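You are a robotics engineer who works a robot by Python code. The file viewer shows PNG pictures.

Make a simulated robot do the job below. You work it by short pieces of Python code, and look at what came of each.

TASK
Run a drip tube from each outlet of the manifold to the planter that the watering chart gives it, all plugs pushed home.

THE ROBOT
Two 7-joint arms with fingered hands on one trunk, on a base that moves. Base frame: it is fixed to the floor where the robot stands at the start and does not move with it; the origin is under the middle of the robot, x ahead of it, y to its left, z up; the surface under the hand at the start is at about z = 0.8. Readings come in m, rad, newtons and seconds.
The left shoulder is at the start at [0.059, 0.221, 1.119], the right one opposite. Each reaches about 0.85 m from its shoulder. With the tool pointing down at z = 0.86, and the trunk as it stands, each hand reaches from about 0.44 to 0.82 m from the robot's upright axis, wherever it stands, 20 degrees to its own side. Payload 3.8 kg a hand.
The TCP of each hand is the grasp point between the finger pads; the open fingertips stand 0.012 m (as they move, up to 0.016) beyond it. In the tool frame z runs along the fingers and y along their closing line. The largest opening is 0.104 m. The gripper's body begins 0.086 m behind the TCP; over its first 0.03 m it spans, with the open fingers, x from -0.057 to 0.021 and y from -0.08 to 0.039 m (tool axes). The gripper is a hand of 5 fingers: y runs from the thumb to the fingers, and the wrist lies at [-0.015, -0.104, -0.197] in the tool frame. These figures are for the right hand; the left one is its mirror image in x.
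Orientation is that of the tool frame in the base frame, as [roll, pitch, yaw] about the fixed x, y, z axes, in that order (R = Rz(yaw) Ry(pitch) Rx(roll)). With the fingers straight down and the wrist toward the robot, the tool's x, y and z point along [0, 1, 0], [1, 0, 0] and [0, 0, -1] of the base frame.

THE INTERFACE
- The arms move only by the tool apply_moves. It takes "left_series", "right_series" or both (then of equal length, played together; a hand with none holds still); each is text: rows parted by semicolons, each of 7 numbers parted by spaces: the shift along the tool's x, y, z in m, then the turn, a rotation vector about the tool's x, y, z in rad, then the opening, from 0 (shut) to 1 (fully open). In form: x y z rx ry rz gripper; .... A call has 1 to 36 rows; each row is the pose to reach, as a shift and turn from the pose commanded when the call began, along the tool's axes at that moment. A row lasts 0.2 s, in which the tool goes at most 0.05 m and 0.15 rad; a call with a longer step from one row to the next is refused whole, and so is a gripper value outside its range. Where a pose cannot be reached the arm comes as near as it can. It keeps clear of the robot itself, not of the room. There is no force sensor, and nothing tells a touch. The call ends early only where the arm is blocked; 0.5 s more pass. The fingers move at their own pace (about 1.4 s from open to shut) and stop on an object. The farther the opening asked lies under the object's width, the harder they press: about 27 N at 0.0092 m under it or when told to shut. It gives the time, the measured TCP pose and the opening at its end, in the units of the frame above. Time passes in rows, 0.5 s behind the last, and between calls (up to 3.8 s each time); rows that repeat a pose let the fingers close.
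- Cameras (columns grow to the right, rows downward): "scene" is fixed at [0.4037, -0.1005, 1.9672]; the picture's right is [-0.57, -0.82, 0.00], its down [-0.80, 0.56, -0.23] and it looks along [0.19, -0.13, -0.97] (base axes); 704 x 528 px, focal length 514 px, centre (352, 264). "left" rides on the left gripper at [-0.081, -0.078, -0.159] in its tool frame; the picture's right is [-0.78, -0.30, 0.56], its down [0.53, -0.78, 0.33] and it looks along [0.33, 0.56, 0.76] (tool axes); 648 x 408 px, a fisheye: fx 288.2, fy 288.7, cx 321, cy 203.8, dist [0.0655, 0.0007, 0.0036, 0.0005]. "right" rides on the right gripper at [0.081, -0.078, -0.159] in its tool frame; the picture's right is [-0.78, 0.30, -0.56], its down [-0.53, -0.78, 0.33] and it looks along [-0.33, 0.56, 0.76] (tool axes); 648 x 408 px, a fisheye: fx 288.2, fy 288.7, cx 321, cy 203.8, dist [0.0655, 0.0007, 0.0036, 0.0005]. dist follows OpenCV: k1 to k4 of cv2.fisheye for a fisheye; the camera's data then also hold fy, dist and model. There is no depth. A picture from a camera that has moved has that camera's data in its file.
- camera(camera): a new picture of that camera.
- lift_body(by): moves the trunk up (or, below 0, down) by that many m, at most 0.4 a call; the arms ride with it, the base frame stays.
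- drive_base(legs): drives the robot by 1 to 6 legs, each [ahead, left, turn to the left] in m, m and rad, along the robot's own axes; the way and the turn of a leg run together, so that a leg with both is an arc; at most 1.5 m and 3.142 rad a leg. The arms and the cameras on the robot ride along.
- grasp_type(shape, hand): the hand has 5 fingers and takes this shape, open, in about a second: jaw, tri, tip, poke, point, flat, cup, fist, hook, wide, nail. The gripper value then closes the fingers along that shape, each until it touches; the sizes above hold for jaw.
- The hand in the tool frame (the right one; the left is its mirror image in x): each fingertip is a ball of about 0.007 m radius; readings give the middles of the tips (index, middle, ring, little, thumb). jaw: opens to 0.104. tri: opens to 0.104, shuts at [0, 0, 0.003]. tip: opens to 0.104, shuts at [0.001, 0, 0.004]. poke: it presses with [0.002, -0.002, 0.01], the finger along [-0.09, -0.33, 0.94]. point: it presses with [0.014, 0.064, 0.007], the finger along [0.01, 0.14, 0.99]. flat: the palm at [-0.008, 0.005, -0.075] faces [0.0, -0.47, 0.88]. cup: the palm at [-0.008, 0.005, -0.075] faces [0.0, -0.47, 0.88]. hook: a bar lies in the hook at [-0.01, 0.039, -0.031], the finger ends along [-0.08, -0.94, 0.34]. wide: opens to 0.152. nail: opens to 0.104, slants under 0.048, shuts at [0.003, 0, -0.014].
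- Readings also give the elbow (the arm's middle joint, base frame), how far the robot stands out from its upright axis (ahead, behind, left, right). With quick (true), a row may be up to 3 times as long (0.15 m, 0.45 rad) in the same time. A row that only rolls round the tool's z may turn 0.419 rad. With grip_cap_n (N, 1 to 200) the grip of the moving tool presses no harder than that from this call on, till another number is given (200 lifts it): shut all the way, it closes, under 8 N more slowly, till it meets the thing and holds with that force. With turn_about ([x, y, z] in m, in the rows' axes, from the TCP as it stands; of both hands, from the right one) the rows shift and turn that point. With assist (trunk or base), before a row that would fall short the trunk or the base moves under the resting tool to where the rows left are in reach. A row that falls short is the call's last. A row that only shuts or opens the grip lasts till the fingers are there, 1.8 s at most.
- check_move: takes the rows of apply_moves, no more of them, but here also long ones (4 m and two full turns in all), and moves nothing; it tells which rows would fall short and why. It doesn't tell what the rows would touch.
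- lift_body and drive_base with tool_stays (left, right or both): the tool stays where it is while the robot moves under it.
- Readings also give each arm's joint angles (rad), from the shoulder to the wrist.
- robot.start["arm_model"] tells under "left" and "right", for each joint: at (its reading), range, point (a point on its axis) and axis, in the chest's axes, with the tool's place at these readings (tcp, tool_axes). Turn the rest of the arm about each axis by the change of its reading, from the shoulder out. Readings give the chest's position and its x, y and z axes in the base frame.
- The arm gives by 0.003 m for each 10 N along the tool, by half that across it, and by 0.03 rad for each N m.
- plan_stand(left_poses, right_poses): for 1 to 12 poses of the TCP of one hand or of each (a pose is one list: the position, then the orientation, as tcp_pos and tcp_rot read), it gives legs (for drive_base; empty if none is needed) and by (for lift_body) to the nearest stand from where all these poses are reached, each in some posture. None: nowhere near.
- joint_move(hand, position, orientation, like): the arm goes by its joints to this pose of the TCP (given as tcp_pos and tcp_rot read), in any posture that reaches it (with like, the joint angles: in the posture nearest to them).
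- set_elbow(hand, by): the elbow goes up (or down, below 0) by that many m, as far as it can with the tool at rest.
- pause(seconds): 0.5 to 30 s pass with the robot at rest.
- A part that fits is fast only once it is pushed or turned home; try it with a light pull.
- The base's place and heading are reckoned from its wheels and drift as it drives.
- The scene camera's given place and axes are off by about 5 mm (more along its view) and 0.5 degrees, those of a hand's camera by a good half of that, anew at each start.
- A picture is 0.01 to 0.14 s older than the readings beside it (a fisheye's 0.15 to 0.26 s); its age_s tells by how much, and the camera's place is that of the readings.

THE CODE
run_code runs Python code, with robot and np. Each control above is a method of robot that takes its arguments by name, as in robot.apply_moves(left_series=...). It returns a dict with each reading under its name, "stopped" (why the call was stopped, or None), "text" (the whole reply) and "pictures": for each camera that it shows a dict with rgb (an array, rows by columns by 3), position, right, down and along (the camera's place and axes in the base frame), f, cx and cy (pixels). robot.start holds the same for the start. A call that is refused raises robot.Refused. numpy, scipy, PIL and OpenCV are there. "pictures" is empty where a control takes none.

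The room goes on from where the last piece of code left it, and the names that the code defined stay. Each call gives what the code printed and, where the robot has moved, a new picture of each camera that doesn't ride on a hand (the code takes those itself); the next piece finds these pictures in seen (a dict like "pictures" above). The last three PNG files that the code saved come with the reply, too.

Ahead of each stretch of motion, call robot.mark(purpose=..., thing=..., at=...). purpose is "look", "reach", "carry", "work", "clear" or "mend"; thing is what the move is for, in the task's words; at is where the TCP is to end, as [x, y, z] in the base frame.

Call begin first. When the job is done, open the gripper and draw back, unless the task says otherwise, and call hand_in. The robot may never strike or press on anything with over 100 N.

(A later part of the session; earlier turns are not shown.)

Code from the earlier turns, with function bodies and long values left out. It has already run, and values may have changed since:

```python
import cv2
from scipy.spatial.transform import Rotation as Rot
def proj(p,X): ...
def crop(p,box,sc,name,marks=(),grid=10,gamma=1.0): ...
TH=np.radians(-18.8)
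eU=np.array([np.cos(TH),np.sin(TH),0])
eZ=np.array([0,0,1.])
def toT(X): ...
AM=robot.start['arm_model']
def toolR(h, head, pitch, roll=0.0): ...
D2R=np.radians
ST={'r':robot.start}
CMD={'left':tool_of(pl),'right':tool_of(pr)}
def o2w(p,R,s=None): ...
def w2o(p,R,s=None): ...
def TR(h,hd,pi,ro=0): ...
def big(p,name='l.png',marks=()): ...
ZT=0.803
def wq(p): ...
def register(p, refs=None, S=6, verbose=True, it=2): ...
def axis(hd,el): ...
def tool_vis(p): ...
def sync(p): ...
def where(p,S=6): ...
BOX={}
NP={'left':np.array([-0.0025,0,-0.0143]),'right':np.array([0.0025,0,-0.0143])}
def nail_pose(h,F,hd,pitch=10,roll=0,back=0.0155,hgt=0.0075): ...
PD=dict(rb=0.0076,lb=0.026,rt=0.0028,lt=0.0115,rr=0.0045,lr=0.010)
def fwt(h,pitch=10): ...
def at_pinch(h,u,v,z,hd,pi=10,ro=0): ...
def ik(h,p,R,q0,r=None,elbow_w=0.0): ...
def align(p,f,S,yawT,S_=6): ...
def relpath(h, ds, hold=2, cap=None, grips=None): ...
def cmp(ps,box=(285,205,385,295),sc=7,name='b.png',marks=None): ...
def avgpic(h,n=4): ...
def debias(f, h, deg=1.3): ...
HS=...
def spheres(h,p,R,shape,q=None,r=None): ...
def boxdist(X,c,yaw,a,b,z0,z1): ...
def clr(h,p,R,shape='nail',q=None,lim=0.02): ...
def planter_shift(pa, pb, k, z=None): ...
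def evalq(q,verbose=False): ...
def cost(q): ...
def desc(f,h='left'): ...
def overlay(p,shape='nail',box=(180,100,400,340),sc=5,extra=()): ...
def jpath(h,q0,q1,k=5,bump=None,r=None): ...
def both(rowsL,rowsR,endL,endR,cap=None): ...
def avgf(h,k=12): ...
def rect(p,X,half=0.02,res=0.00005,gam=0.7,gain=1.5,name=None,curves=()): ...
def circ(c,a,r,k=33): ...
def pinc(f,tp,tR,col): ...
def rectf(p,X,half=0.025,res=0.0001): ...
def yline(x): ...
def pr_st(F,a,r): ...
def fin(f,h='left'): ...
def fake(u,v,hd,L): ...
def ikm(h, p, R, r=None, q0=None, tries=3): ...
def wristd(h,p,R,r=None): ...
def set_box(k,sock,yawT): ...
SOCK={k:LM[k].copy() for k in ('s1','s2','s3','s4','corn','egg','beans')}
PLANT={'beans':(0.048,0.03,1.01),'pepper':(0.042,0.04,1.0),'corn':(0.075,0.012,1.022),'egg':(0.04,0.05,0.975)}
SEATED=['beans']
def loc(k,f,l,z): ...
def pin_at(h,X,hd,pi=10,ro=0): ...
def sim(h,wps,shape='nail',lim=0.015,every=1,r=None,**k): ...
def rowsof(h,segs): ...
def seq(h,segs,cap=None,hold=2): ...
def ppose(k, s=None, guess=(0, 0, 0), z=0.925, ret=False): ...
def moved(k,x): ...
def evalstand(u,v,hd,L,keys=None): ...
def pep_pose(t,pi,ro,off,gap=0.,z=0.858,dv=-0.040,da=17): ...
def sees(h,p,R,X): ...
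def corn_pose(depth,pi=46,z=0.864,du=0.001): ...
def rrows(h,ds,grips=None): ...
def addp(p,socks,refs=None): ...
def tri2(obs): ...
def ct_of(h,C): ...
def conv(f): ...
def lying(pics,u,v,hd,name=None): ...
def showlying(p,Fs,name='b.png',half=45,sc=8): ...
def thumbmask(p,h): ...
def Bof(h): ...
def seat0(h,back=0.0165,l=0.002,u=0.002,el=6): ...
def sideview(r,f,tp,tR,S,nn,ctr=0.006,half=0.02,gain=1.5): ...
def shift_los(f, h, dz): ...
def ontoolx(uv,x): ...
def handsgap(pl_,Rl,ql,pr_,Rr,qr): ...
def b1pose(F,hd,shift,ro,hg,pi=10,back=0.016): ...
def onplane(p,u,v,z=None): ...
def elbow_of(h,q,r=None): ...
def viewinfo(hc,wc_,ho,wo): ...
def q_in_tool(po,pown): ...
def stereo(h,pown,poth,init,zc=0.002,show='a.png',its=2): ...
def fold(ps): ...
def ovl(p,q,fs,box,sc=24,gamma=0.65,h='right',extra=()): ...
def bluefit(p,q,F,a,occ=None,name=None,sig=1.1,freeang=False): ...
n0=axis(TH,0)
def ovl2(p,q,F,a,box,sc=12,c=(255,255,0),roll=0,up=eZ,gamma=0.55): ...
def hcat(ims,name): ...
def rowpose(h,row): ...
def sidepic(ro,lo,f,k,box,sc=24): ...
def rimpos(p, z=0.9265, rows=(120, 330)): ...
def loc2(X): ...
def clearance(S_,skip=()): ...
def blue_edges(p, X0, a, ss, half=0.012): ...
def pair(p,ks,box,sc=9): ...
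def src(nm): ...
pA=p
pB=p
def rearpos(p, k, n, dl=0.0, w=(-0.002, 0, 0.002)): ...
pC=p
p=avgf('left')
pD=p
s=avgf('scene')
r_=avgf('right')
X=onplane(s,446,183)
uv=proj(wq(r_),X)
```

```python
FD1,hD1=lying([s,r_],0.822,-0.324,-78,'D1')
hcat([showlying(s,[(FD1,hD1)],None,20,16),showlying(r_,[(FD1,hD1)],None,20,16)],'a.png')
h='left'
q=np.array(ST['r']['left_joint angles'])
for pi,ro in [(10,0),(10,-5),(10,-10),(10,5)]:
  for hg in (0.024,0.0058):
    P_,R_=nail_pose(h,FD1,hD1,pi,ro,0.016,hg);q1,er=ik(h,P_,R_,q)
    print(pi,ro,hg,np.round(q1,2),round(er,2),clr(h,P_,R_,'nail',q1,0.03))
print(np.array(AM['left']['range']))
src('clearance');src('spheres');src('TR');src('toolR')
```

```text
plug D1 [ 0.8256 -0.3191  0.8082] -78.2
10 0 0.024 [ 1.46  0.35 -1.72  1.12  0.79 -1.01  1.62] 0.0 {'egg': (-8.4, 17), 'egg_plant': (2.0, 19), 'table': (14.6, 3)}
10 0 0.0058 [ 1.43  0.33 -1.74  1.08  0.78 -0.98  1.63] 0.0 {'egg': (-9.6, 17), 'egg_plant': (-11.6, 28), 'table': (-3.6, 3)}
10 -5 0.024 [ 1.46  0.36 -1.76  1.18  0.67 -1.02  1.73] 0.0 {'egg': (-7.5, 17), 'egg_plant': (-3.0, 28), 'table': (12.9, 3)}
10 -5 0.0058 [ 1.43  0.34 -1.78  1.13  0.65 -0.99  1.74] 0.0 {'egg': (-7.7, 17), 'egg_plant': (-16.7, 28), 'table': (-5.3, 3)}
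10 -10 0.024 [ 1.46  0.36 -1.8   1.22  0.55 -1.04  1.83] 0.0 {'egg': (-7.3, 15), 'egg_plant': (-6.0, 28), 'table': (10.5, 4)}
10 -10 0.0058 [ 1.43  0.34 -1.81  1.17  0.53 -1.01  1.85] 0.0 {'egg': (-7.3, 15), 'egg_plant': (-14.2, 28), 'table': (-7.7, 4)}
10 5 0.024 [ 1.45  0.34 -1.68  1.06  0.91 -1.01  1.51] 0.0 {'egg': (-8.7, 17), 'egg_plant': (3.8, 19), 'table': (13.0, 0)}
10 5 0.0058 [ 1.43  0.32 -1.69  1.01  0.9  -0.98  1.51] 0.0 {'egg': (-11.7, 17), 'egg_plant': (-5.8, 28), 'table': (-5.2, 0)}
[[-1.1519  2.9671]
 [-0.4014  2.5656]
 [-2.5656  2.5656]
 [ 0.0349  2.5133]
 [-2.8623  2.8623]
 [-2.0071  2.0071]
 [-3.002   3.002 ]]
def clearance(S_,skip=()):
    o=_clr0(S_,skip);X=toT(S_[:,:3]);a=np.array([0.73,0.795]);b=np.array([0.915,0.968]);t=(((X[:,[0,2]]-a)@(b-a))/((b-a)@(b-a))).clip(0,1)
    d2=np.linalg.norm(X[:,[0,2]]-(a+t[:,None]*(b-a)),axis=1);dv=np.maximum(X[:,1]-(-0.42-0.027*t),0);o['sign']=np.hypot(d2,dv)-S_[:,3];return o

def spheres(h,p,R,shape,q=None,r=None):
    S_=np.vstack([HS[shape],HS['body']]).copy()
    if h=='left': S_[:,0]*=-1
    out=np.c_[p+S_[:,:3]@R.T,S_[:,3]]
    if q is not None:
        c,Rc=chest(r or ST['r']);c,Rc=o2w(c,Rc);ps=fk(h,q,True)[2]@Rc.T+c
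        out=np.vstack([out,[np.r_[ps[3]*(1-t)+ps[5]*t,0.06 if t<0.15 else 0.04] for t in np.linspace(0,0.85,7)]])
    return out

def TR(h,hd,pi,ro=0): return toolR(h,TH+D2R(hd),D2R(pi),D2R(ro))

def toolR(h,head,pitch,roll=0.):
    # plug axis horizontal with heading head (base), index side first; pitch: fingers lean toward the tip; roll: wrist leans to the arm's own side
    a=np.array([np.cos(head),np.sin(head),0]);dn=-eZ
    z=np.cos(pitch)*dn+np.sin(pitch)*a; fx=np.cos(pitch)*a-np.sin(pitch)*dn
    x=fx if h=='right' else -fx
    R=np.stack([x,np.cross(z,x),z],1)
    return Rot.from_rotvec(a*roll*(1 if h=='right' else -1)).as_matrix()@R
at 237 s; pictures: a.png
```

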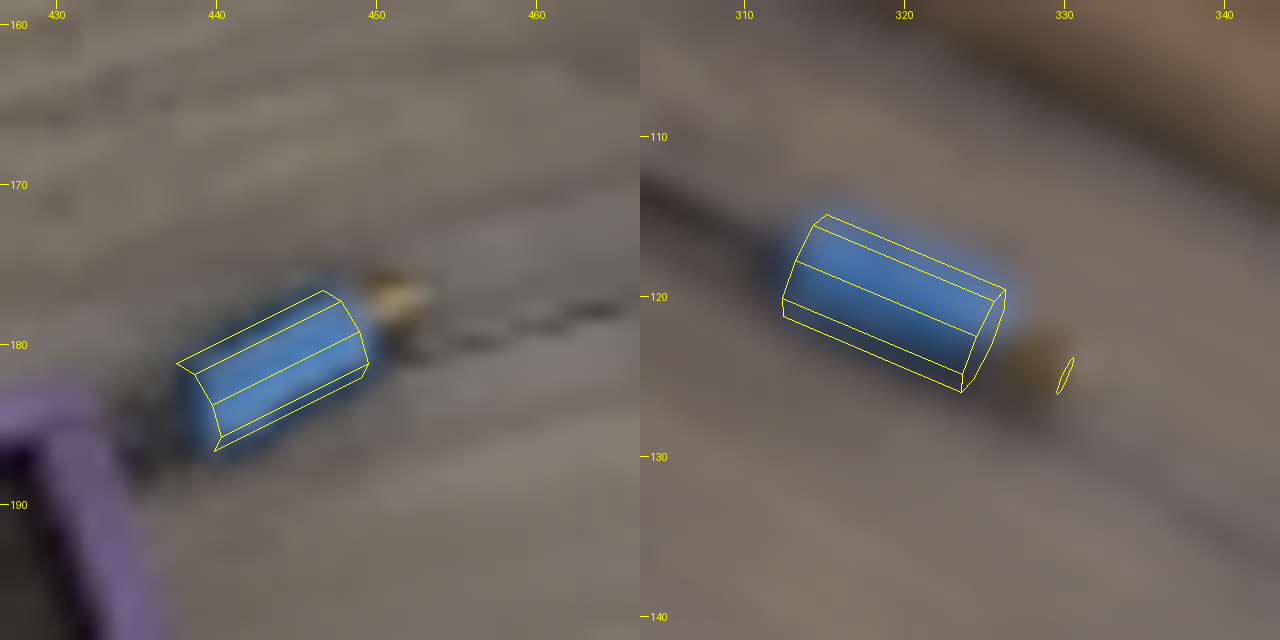

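```python
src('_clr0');print(np.round(np.vstack([HS['nail'],HS['body']]),3));print(PLANT);print({k:(toT(c),np.degrees(y-TH)) for k,(c,y) in BOX.items()})
for dh in (0,5,10,15):
  for pi in (10,7,4,1):
    R_=toolR(h,hD1+D2R(dh),D2R(pi),0);c=FD1-axis(hD1,0)*0.015;c[2]=ZT+0.0058;P_=c-R_@NP[h];q1,er=ik(h,P_,R_,q)
    print(dh,pi,np.round(q1,2),round(er,2),clr(h,P_,R_,'nail',q1,0.03))
```

```text
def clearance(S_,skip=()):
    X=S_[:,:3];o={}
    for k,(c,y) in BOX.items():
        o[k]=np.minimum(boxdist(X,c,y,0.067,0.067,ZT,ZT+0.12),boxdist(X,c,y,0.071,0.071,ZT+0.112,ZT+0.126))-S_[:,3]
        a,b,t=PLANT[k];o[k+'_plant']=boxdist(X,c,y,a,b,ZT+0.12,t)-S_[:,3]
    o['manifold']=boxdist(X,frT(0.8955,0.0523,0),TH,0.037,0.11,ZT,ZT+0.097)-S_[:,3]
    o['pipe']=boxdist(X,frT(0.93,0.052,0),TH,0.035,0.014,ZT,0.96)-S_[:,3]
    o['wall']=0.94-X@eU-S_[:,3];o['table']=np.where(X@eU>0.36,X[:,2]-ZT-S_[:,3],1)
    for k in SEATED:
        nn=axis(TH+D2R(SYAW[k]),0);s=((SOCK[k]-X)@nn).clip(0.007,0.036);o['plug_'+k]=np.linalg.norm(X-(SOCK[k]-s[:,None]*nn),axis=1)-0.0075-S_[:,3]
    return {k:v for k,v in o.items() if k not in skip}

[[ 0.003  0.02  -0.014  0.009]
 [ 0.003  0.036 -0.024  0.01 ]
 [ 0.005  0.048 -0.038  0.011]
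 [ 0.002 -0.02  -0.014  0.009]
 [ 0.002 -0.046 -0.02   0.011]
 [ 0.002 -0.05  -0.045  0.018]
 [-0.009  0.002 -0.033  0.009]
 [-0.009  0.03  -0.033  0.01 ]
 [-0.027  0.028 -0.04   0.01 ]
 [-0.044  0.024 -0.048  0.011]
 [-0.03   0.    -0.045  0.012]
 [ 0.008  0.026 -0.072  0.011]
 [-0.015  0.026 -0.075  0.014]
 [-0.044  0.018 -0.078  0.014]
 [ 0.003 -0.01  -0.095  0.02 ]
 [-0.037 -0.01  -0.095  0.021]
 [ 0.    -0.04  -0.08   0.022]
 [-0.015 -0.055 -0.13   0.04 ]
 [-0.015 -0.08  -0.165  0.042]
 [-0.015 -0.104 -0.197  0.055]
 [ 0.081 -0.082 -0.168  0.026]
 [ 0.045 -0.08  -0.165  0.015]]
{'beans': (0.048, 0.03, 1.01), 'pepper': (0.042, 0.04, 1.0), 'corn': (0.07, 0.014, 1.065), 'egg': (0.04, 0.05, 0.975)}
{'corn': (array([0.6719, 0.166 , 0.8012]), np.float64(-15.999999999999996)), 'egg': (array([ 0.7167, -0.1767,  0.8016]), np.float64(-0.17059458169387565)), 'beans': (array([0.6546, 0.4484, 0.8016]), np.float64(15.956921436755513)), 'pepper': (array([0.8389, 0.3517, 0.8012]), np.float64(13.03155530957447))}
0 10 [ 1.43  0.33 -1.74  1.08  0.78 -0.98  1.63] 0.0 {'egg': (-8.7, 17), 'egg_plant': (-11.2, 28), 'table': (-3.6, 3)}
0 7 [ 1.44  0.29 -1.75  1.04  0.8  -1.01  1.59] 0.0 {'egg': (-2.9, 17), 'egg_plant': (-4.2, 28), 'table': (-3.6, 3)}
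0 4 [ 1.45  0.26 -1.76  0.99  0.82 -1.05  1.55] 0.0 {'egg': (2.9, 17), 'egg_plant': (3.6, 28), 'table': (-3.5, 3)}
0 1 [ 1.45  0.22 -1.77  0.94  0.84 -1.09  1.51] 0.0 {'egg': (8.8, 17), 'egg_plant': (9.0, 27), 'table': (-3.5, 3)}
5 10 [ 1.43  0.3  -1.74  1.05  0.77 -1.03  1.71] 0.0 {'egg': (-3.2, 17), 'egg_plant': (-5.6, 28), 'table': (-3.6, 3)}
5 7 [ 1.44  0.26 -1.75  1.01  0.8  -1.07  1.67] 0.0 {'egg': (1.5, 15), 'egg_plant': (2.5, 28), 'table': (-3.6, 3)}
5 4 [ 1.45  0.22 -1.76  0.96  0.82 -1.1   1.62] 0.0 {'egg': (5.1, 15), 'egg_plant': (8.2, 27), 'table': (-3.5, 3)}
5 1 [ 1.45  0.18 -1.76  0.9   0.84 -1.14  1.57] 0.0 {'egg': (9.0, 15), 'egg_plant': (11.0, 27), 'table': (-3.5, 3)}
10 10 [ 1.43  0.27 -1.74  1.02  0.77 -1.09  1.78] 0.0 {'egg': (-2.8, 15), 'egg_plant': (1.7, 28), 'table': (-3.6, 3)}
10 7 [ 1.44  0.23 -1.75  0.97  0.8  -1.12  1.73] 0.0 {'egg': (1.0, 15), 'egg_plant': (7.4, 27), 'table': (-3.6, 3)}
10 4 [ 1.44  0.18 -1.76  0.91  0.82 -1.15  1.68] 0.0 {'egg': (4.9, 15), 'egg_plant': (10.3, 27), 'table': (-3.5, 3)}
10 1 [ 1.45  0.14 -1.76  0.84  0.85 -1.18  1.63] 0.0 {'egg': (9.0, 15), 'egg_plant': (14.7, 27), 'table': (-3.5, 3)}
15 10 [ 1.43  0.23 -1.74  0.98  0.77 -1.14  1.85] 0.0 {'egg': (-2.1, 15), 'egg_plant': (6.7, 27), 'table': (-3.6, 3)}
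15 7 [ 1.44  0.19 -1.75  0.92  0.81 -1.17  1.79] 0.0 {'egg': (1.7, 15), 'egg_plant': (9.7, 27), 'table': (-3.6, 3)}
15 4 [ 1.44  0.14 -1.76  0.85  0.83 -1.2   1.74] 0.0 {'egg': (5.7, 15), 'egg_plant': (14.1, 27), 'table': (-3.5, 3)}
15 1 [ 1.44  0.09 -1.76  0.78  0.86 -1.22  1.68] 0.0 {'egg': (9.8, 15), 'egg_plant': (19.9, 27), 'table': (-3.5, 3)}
at 237 s; pictures: none, as the robot has not moved
```

```python
for dh in (4,8,12):
  for pi in (8,6):
   for ro in (0,4,7):
    R_=toolR(h,hD1+D2R(dh),D2R(pi),D2R(ro));c=FD1-axis(hD1,0)*0.0155;c[2]=ZT+0.0058;P_=c-R_@NP[h];q1,er=ik(h,P_,R_,q)
    o=clearance(spheres(h,P_,R_,'nail',q1))
    print(dh,pi,ro,np.round(o['egg'][[15,17,18]]*1000,1),round(o['egg'].min()*1000,1),round(o['egg_plant'].min()*1000,1))
f0=seat0(h,0.0155,0.0,0.001,5);f0['tip']=f0['F']+f0['a']*PD['lt']
for yw in (0,8):
 for pi in (0,3,6):
  for d in (0.016,-0.0115):
    R_=TR(h,13+yw,pi,4);c=SOCK['pepper']-axis(TH+D2R(13),0)*(d+0.0115+0.0155);P_=c-R_@NP[h];q1,er=ik(h,P_,R_,q)
    print(yw,pi,d,np.round(q1,2),round(er,2),clr(h,P_,R_,'nail',q1,0.025))
```

```text
4 8 0 [ 0.2 -1.1  7. ] -1.1 -2.0
4 8 4 [ 3.3 -3.2  7.8] -3.2 0.7
4 8 7 [ 6.1 -4.9  8.4] -4.9 2.8
4 6 0 [ 2.4  2.7 11.8] 2.4 3.5
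4 6 4 [ 5.4  0.5 12.4] 0.5 5.7
4 6 7 [ 8.1 -1.2 12.9] -1.2 7.4
8 8 0 [-0.7  3.3 12.2] -0.7 3.8
8 8 4 [ 1.5  0.6 12.1] 0.6 5.2
8 8 7 [ 3.7 -1.5 12. ] -1.5 6.4
8 6 0 [ 1.8  7.  17.1] 1.8 7.6
8 6 4 [ 3.8  4.3 16.7] 3.8 9.4
8 6 7 [ 5.9  2.2 16.5] 2.2 11.4
12 8 0 [-0.6  7.7 17.7] -0.6 7.2
12 8 4 [ 0.3  4.5 16.6] 0.3 8.6
12 8 7 [ 1.9  2.  15.9] 1.9 10.4
12 6 0 [ 2.  11.3 22.5] 2.0 9.0
12 6 4 [ 2.9  8.1 21.2] 2.9 10.2
12 6 7 [ 4.3  5.6 20.4] 4.3 12.0
0 0 0.016 [ 1.4   1.29 -1.56  1.09  1.07 -1.49  1.94] 0.0 {'corn_plant': (0.2, 26), 'beans': (10.6, 2), 'pepper': (20.8, 16), 'pepper_plant': (12.7, 20)}
0 0 -0.0115 [ 1.42  1.17 -1.56  0.87  1.08 -1.45  1.85] 0.0 {'corn_plant': (-6.1, 26), 'beans': (12.6, 2), 'pepper': (-6.1, 16), 'pepper_plant': (12.7, 20)}
0 3 0.016 [ 1.39  1.33 -1.56  1.15  1.05 -1.45  2.  ] 0.0 {'corn_plant': (-1.4, 27), 'beans': (10.5, 2), 'pepper': (24.2, 16), 'pepper_plant': (14.9, 20)}
0 3 -0.0115 [ 1.41  1.21 -1.56  0.95  1.06 -1.43  1.92] 0.0 {'corn_plant': (-6.0, 26), 'beans': (12.3, 2), 'pepper': (-2.9, 16), 'pepper_plant': (14.9, 20)}
0 6 0.016 [ 1.38  1.37 -1.55  1.21  1.03 -1.42  2.06] 0.0 {'corn_plant': (-3.9, 27), 'beans': (10.4, 2), 'pepper_plant': (17.6, 20)}
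0 6 -0.0115 [ 1.4   1.25 -1.56  1.02  1.04 -1.39  1.99] 0.0 {'corn_plant': (-4.9, 26), 'beans': (12.0, 2), 'pepper': (0.3, 16), 'pepper_plant': (17.1, 20)}
8 0 0.016 [ 1.4   1.24 -1.55  0.99  1.1  -1.55  2.02] 0.0 {'corn_plant': (-5.2, 26), 'beans': (10.3, 2), 'pepper': (15.9, 16), 'pepper_plant': (4.1, 20)}
8 0 -0.0115 [ 1.42  1.09 -1.56  0.74  1.1  -1.51  1.92] 0.0 {'corn_plant': (-8.7, 26), 'beans': (11.8, 2), 'pepper': (-10.7, 16), 'pepper_plant': (4.1, 20)}
8 3 0.016 [ 1.39  1.28 -1.55  1.07  1.08 -1.52  2.09] 0.0 {'corn_plant': (-3.5, 26), 'beans': (10.4, 2), 'pepper': (19.3, 16), 'pepper_plant': (7.7, 20)}
8 3 -0.0115 [ 1.41  1.15 -1.56  0.84  1.08 -1.49  2.  ] 0.0 {'corn_plant': (-8.4, 26), 'beans': (11.9, 2), 'pepper': (-7.7, 16), 'pepper_plant': (7.7, 20)}
8 6 0.016 [ 1.38  1.31 -1.55  1.13  1.06 -1.49  2.15] 0.0 {'corn_plant': (-3.8, 27), 'beans': (10.5, 2), 'pepper': (22.1, 5), 'pepper_plant': (11.0, 20)}
8 6 -0.0115 [ 1.4   1.19 -1.55  0.92  1.06 -1.46  2.07] 0.0 {'corn_plant': (-8.9, 26), 'beans': (12.0, 2), 'pepper': (-4.6, 16), 'pepper_plant': (11.0, 20)}
at 237 s; pictures: none, as the robot has not moved
```

```python
pc,Rc_=o2w(*CMD[h]);pin0=pc+Rc_@NP[h];print(toT(pin0))
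hD=np.degrees(hD1-TH)
hov=nail_pose(h,FD1,hD1,1,0,0.016,0.026)
p1=pc+n0*0.0025
W=[(p1-n0*0.007+eZ*0.011,Rc_,0.27),(p1-n0*0.015+eZ*0.030,Rc_,0.27),at_pinch(h,0.812,0.0,0.935,-8,8,16)+(0.27,),at_pinch(h,0.828,-0.15,0.962,-42,4,6)+(0.25,),at_pinch(h,0.828,-0.285,0.935,-72,1,0)+(0.22,),at_pinch(h,0.8235,-0.306,0.875,hD,1,0)+(0.22,),hov+(0.22,)]
sim(h,W,lim=0.025)
```

```text
[0.843  0.031  0.8541]
rows 17 every row is in reach
0 [0.835 0.031 0.873] [ 1.46  0.88 -1.47  1.11  1.19 -1.49  2.17] 0.0 {'manifold': (12.9, 4), 'wall': (18.4, 20), 'plug_s4': (22.4, 4), 'plug_s3': (5.3, 0)}
1 [0.825 0.028 0.897] [ 1.49  0.92 -1.47  1.22  1.18 -1.55  2.18] 0.0 {'manifold': (22.1, 2), 'plug_s3': (21.6, 0)}
2 [0.815 0.012 0.925] [ 1.54  0.95 -1.47  1.34  1.14 -1.61  2.19] 0.0 {}
3 [ 0.812 -0.009  0.939] [ 1.57  0.92 -1.48  1.38  1.11 -1.64  2.15] 0.0 {}
4 [ 0.815 -0.034  0.947] [ 1.59  0.88 -1.5   1.39  1.09 -1.65  2.09] 0.0 {}
5 [ 0.819 -0.063  0.954] [ 1.61  0.81 -1.51  1.37  1.06 -1.65  2.01] 0.0 {}
6 [ 0.823 -0.095  0.959] [ 1.63  0.74 -1.53  1.35  1.04 -1.64  1.93] 0.0 {}
7 [ 0.827 -0.129  0.961] [ 1.64  0.66 -1.55  1.31  1.02 -1.62  1.85] 0.0 {}
8 [ 0.828 -0.162  0.962] [ 1.65  0.59 -1.57  1.28  0.99 -1.59  1.77] 0.0 {'egg_plant': (24.8, 5)}
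9 [ 0.828 -0.199  0.959] [ 1.65  0.51 -1.59  1.25  0.97 -1.54  1.71] 0.0 {'egg_plant': (19.3, 5)}
10 [ 0.829 -0.235  0.953] [ 1.65  0.44 -1.6   1.21  0.95 -1.49  1.63] 0.0 {'egg': (23.8, 4)}
11 [ 0.828 -0.266  0.944] [ 1.64  0.37 -1.62  1.17  0.93 -1.42  1.56] 0.0 {}
12 [ 0.828 -0.286  0.934] [ 1.62  0.33 -1.64  1.14  0.91 -1.36  1.49] 0.0 {}
13 [ 0.826 -0.3    0.906] [ 1.58  0.3  -1.66  1.1   0.88 -1.29  1.47] 0.0 {}
14 [ 0.823 -0.306  0.874] [ 1.53  0.28 -1.68  1.07  0.86 -1.22  1.46] 0.0 {'egg': (16.6, 15)}
15 [ 0.823 -0.306  0.848] [ 1.5   0.26 -1.7   1.04  0.83 -1.17  1.48] 0.0 {'egg': (5.0, 15)}
16 [ 0.822 -0.303  0.827] [ 1.46  0.25 -1.71  1.    0.82 -1.14  1.49] 0.0 {'egg': (3.9, 15), 'egg_plant': (22.7, 28), 'table': (16.7, 3)}
at 237 s; pictures: scene
```

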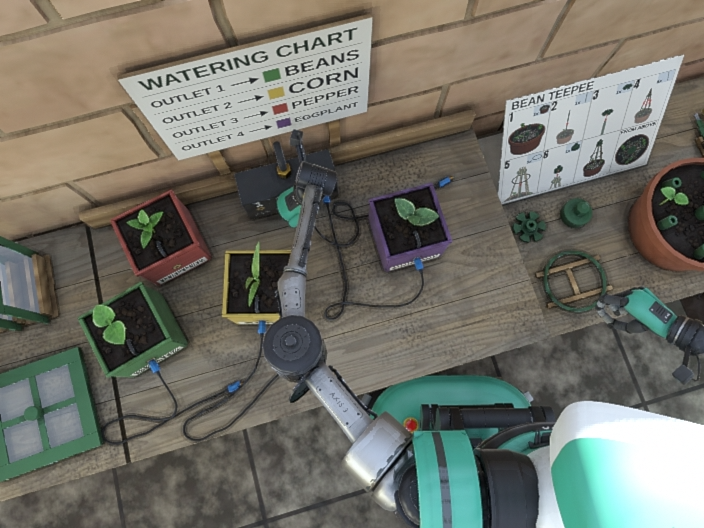

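```python
robot.mark(purpose='clear',thing='plug in outlet 3',at=list(map(float,w2o(p1-n0*0.015+eZ*0.030,Rc_)[0])))
p=relpath('left',[n0*0.0025,n0*0.0025,n0*0.0025-n0*0.007+eZ*0.011,n0*0.0025-n0*0.015+eZ*0.030],hold=0,grips=[0.0,0.27,0.27,0.27])
pRel=p
hov=nail_pose(h,FD1,hD1,-3,0,0.014,0.026)
W=[at_pinch(h,0.812,0.0,0.935,-8,8,16)+(0.27,),at_pinch(h,0.828,-0.15,0.965,-42,3,6)+(0.25,),at_pinch(h,0.828,-0.287,0.938,-72,-2,0)+(0.22,),at_pinch(h,0.8235,-0.308,0.875,hD,-3,0)+(0.22,),hov+(0.22,)]
robot.mark(purpose='reach',thing="free plug of outlet 3's tube",at=list(map(float,w2o(*hov)[0])))
p=seq(h,[(W,{})])
p=avgf('left');where(p);big(p)
```

```text
pic 228 rows 4 t 239.3 stopped None gap 0.0284 tips [-0.0021, 0.021, -0.0139] [-0.0019, -0.0218, -0.015] []
  q [1.48, 0.894, -1.484, 1.133, 1.201, -1.499, 2.175] elbowT [0.4952 0.1256 1.1304]
pic 229 rows 19 t 243.3 stopped None gap 0.025 tips [-0.0013, 0.0191, -0.0135] [-0.0019, -0.0201, -0.0152] []
  q [1.464, 0.187, -1.717, 0.899, 0.836, -1.166, 1.422] elbowT [ 0.5287 -0.0736  1.1045]
reg 230 n 40 dp [ 2.41  1.61 -1.5  -1.82  3.49  1.12] sd [0.43 0.47 0.3  2.02 2.06 1.8 ]
  seen tcpT [ 0.8239 -0.3021  0.8138] off cmd (T,mm) [1.83 0.11 0.81] mrad(tool) [ 2.  -5.2  1.1]
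at 243 s; pictures: scene, l.png
```

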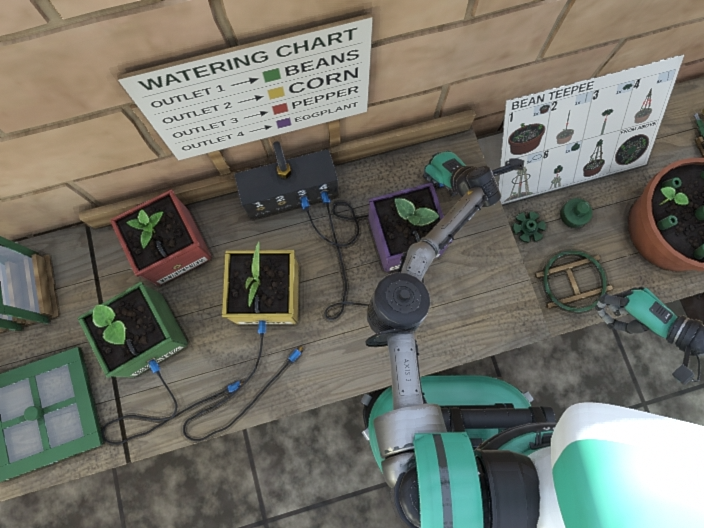

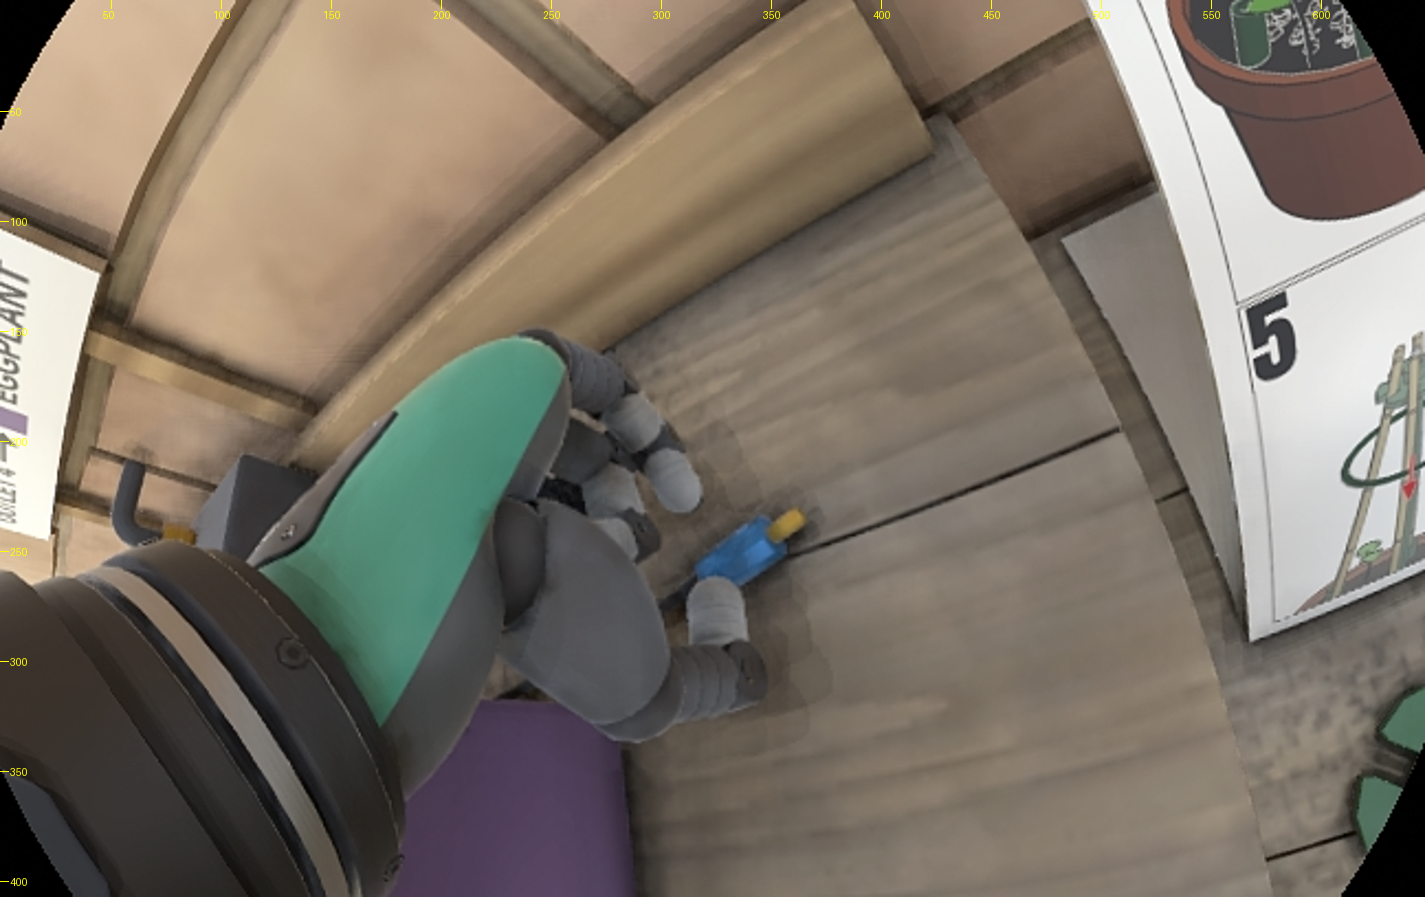

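```python
sync(p);r_=avgf('right');register(r_,S=6)
FD1,hD1=lying([p],0.8256,-0.3191,-78,'D1');showlying(p,[(FD1,hD1)],'a.png',40,10)
hD=np.degrees(hD1-TH)
dn=nail_pose(h,FD1,hD1,-3,0,0.015,0.0062)
F2=FD1+axis(hD1,0)*0.034+eU*0.003
g2=nail_pose(h,F2,hD1,11,0,0.0165,0.008)
mid=nail_pose(h,(FD1+F2)/2,hD1,1,0,0.0155,0.009)
sim(h,[dn,mid,g2],lim=0.025,n=6)
```

```text
reg 231 n 447 dp [ 2.73  2.27 -2.34  0.76  1.12  1.62] sd [0.2  0.22 0.23 0.6  0.5  0.23]
  plug D1 [ 0.8269 -0.3197  0.8082] -76.0
rows 6 every row is in reach
0 [ 0.823 -0.305  0.812] [ 1.44  0.16 -1.73  0.85  0.83 -1.16  1.45] 0.0 {'egg': (15.1, 15), 'egg_plant': (16.5, 27), 'table': (1.4, 0)}
1 [ 0.825 -0.309  0.808] [ 1.43  0.14 -1.72  0.83  0.82 -1.14  1.47] 0.0 {'egg': (17.7, 15), 'egg_plant': (14.4, 27), 'table': (-2.2, 0)}
2 [ 0.83  -0.324  0.81 ] [ 1.42  0.12 -1.7   0.8   0.82 -1.09  1.49] 0.0 {'egg_plant': (16.2, 27), 'table': (-0.3, 3)}
3 [ 0.832 -0.332  0.81 ] [ 1.41  0.13 -1.69  0.81  0.81 -1.04  1.52] 0.0 {'egg_plant': (13.0, 27), 'table': (-0.3, 3)}
4 [ 0.834 -0.336  0.81 ] [ 1.41  0.15 -1.68  0.83  0.8  -1.    1.56] 0.0 {'egg_plant': (8.6, 27), 'table': (-0.8, 3)}
5 [ 0.834 -0.337  0.809] [ 1.4   0.18 -1.68  0.87  0.78 -0.97  1.59] 0.0 {'egg': (24.0, 17), 'egg_plant': (4.5, 27), 'table': (-1.4, 3)}
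at 243 s; pictures: scene, a.png
```

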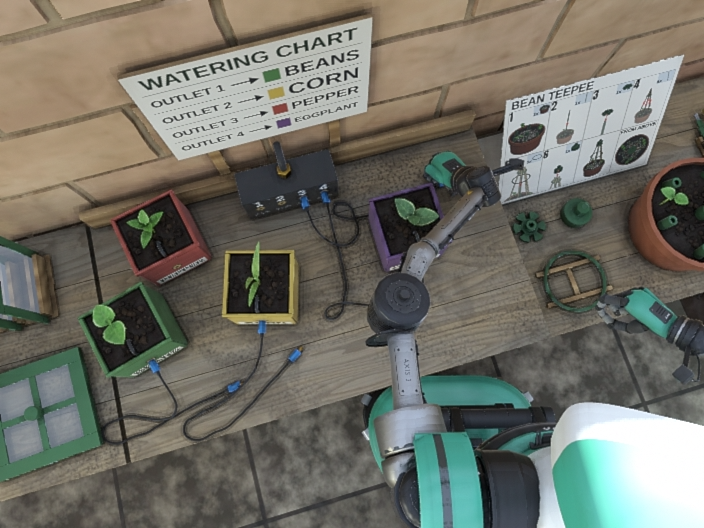

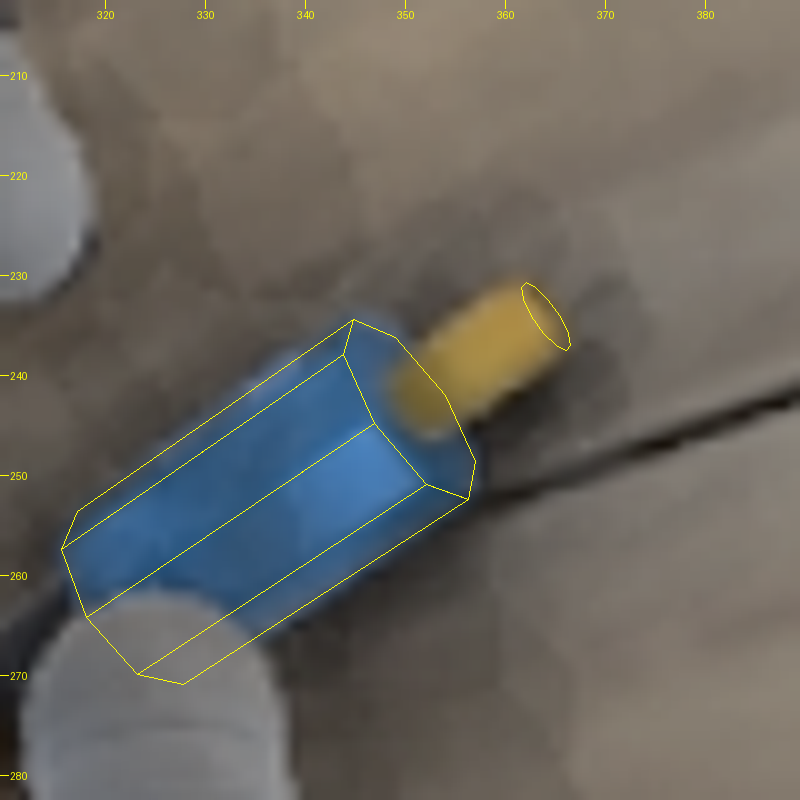

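```python
hD2=hD1+D2R(5)
g2=nail_pose(h,F2,hD2,11,0,0.0160,0.008)
mid=nail_pose(h,(FD1+F2)/2,hD1+D2R(2),2,0,0.0155,0.009)
robot.mark(purpose='reach',thing="free plug of outlet 3's tube",at=list(map(float,w2o(*dn)[0])))
p=seq(h,[([dn],dict(n=2)),0.22,0.0],cap=5,hold=0)
robot.mark(purpose='carry',thing="slide the plug clear of the eggplant's rim",at=list(map(float,w2o(*g2)[0])))
p=seq(h,[([mid,g2],dict(n=4)),0.19],hold=1)
p=avgf('left');where(p);big(p)
```

```text
pic 232 rows 4 t 245.7 stopped None gap 0.0089 tips [-0.004, 0.0109, -0.0137] [-0.0026, -0.0138, -0.0148] []
  q [1.429, 0.141, -1.723, 0.824, 0.813, -1.159, 1.452] elbowT [ 0.5219 -0.0851  1.0923]
pic 233 rows 6 t 248.2 stopped None gap 0.0205 tips [-0.0042, 0.0179, -0.0138] [-0.0028, -0.0178, -0.015] []
  q [1.391, 0.15, -1.662, 0.838, 0.749, -1.028, 1.669] elbowT [ 0.5226 -0.0844  1.0858]
reg 234 n 37 dp [ 1.52  1.29 -1.18 -1.49  0.09  0.35] sd [0.38 0.47 0.31 2.03 1.51 1.5 ]
  seen tcpT [ 0.8323 -0.3383  0.7959] off cmd (T,mm) [-0.67 -0.47  1.26] mrad(tool) [-3.4 -1.4  0.5]
at 248 s; pictures: scene, l.png
```

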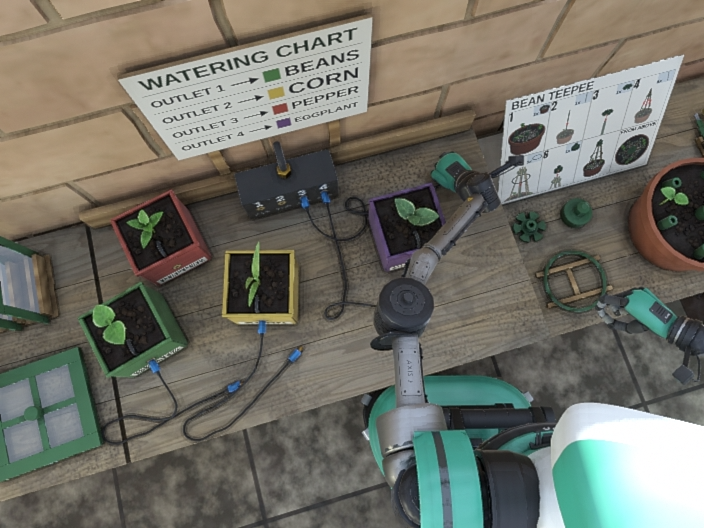

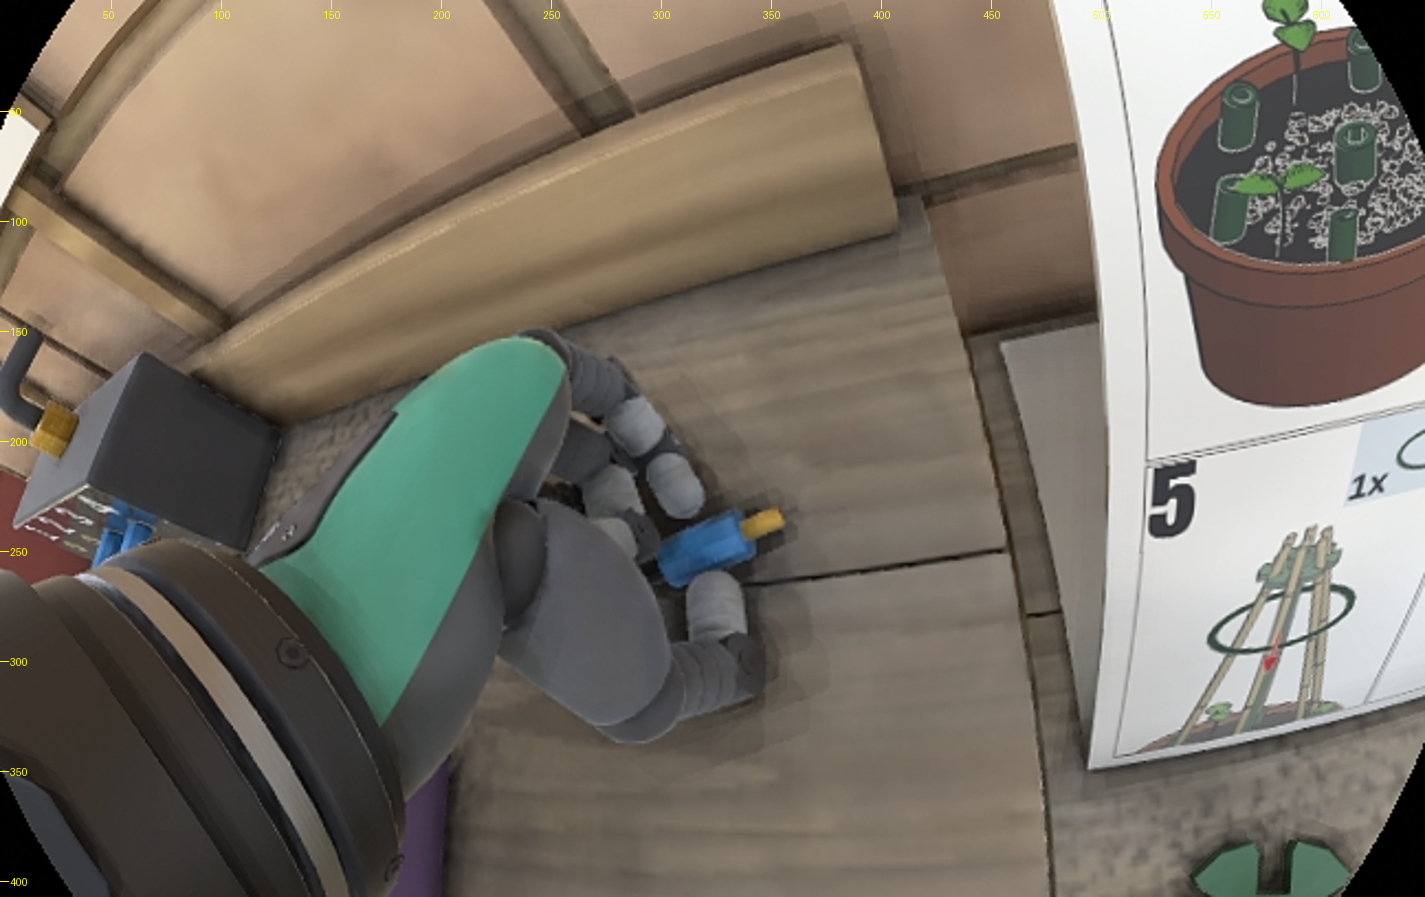

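```python
p=avgf('left');where(p);sync(p)
FD1,hD1=lying([p],toT(F2)[0],toT(F2)[1],-73,'D1');showlying(p,[(FD1,hD1)],'a.png',40,10)
tp,tR=tool_vis(p);print('pinch',toT(tp+tR@NP[h]))
dn=nail_pose(h,FD1,hD1,11,0,0.0165,0.0058);print(toT(dn[0]+dn[1]@NP[h]),np.degrees(Rot.from_matrix(dn[1]@tR.T).as_rotvec()))
q=np.array(ST['r']['left_joint angles']);q1,er=ik(h,*dn,q);print(clr(h,*dn,'nail',q1))
```

```text
reg 235 n 36 dp [ 1.51  1.3  -1.17 -1.46  0.08  0.33] sd [0.38 0.47 0.31 2.04 1.51 1.49]
  seen tcpT [ 0.8323 -0.3383  0.7959] off cmd (T,mm) [-0.67 -0.46  1.26] mrad(tool) [-3.4 -1.4  0.4]
  plug D1 [ 0.8349 -0.3517  0.8082] -73.7
pinch [ 0.8322 -0.338   0.8104]
[ 0.8303 -0.3359  0.807 ] [ 0.0866  0.196  -2.6433]
{'egg_plant': (4.8, 27), 'table': (-3.6, 3)}
at 248 s; pictures: a.png
```

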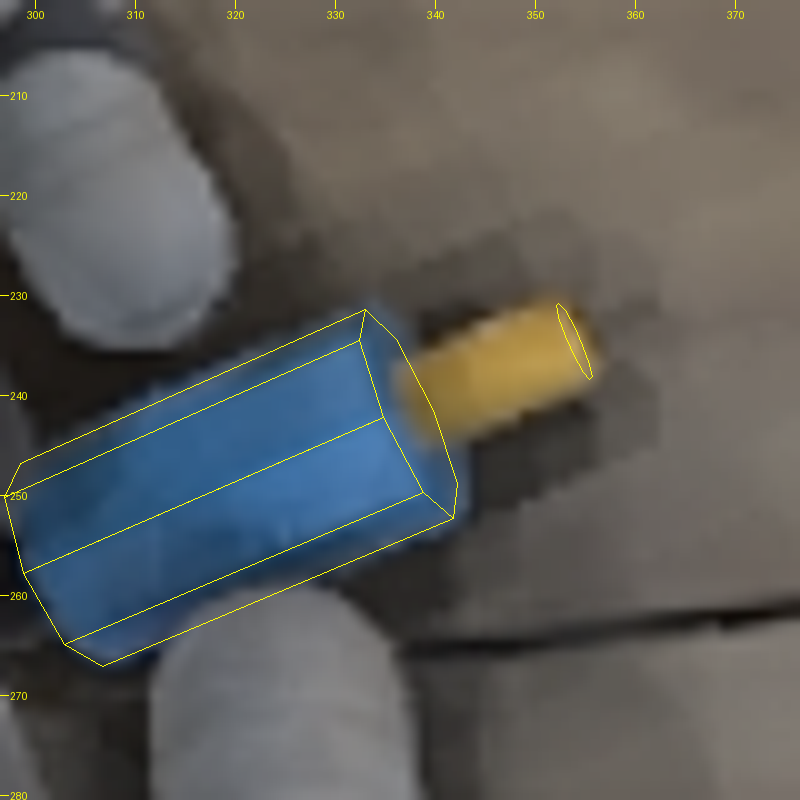

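```python
robot.mark(purpose='reach',thing="free plug of outlet 3's tube",at=list(map(float,w2o(*dn)[0])))
p=seq(h,[([dn],dict(n=1)),0.19,0.0],cap=5,hold=0)
up1=(dn[0]+eZ*0.008,dn[1]);up2=(dn[0]+eZ*0.016,dn[1])
wpA=at_pinch(h,0.832,-0.325,0.875,-72,10,0);wpB=at_pinch(h,0.828,-0.292,0.955,-66,9,2)
robot.mark(purpose='carry',thing="outlet 3's tube to the pepper",at=list(map(float,w2o(*wpB)[0])))
sim(h,[up1,up2,wpA,wpB],lim=0.02)
p=seq(h,[([up1],dict(n=1)),([up2],dict(n=1)),([wpA,wpB],dict(vmax=0.035))],cap=24)
p=avgf('left');r_=avgf('right');where(p);register(r_,S=6);big(p);big(r_,'r.png')
```

```text
pic 236 rows 3 t 249.9 stopped None gap 0.0103 tips [-0.0032, 0.0115, -0.0136] [-0.0035, -0.0143, -0.0165] []
  q [1.408, 0.178, -1.705, 0.873, 0.784, -0.993, 1.648] elbowT [ 0.5268 -0.074   1.0875]
rows 5 every row is in reach
0 [ 0.83  -0.335  0.831] [ 1.45  0.21 -1.69  0.94  0.8  -1.05  1.65] 0.0 {}
1 [ 0.832 -0.328  0.865] [ 1.5   0.25 -1.67  1.02  0.83 -1.13  1.64] 0.0 {'egg': (17.7, 15)}
2 [ 0.832 -0.317  0.901] [ 1.56  0.29 -1.65  1.09  0.87 -1.21  1.64] 0.0 {}
3 [ 0.83  -0.303  0.933] [ 1.61  0.34 -1.62  1.15  0.91 -1.3   1.64] 0.0 {}
4 [ 0.828 -0.292  0.955] [ 1.64  0.37 -1.6   1.19  0.94 -1.35  1.64] 0.0 {}
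pic 237 rows 9 t 252.0 stopped None gap 0.0077 tips [-0.0044, 0.01, -0.0137] [-0.0034, -0.0137, -0.016] []
  q [1.628, 0.36, -1.587, 1.162, 0.923, -1.354, 1.621] elbowT [ 0.5396 -0.0221  1.1555]
reg 238 n 61 dp [ 1.23  1.03 -2.11 -2.45  3.32  0.13] sd [0.6  0.62 0.38 1.8  1.83 1.5 ]
  seen tcpT [ 0.8292 -0.2946  0.9388] off cmd (T,mm) [ 1.73 -2.56 -1.69] mrad(tool) [ 2.2  4.3 -0.4]
reg 239 n 445 dp [ 2.9   2.28 -2.35  1.08  1.07  1.76] sd [0.2  0.22 0.23 0.58 0.5  0.23]
at 252 s; pictures: scene, l.png, r.png
```

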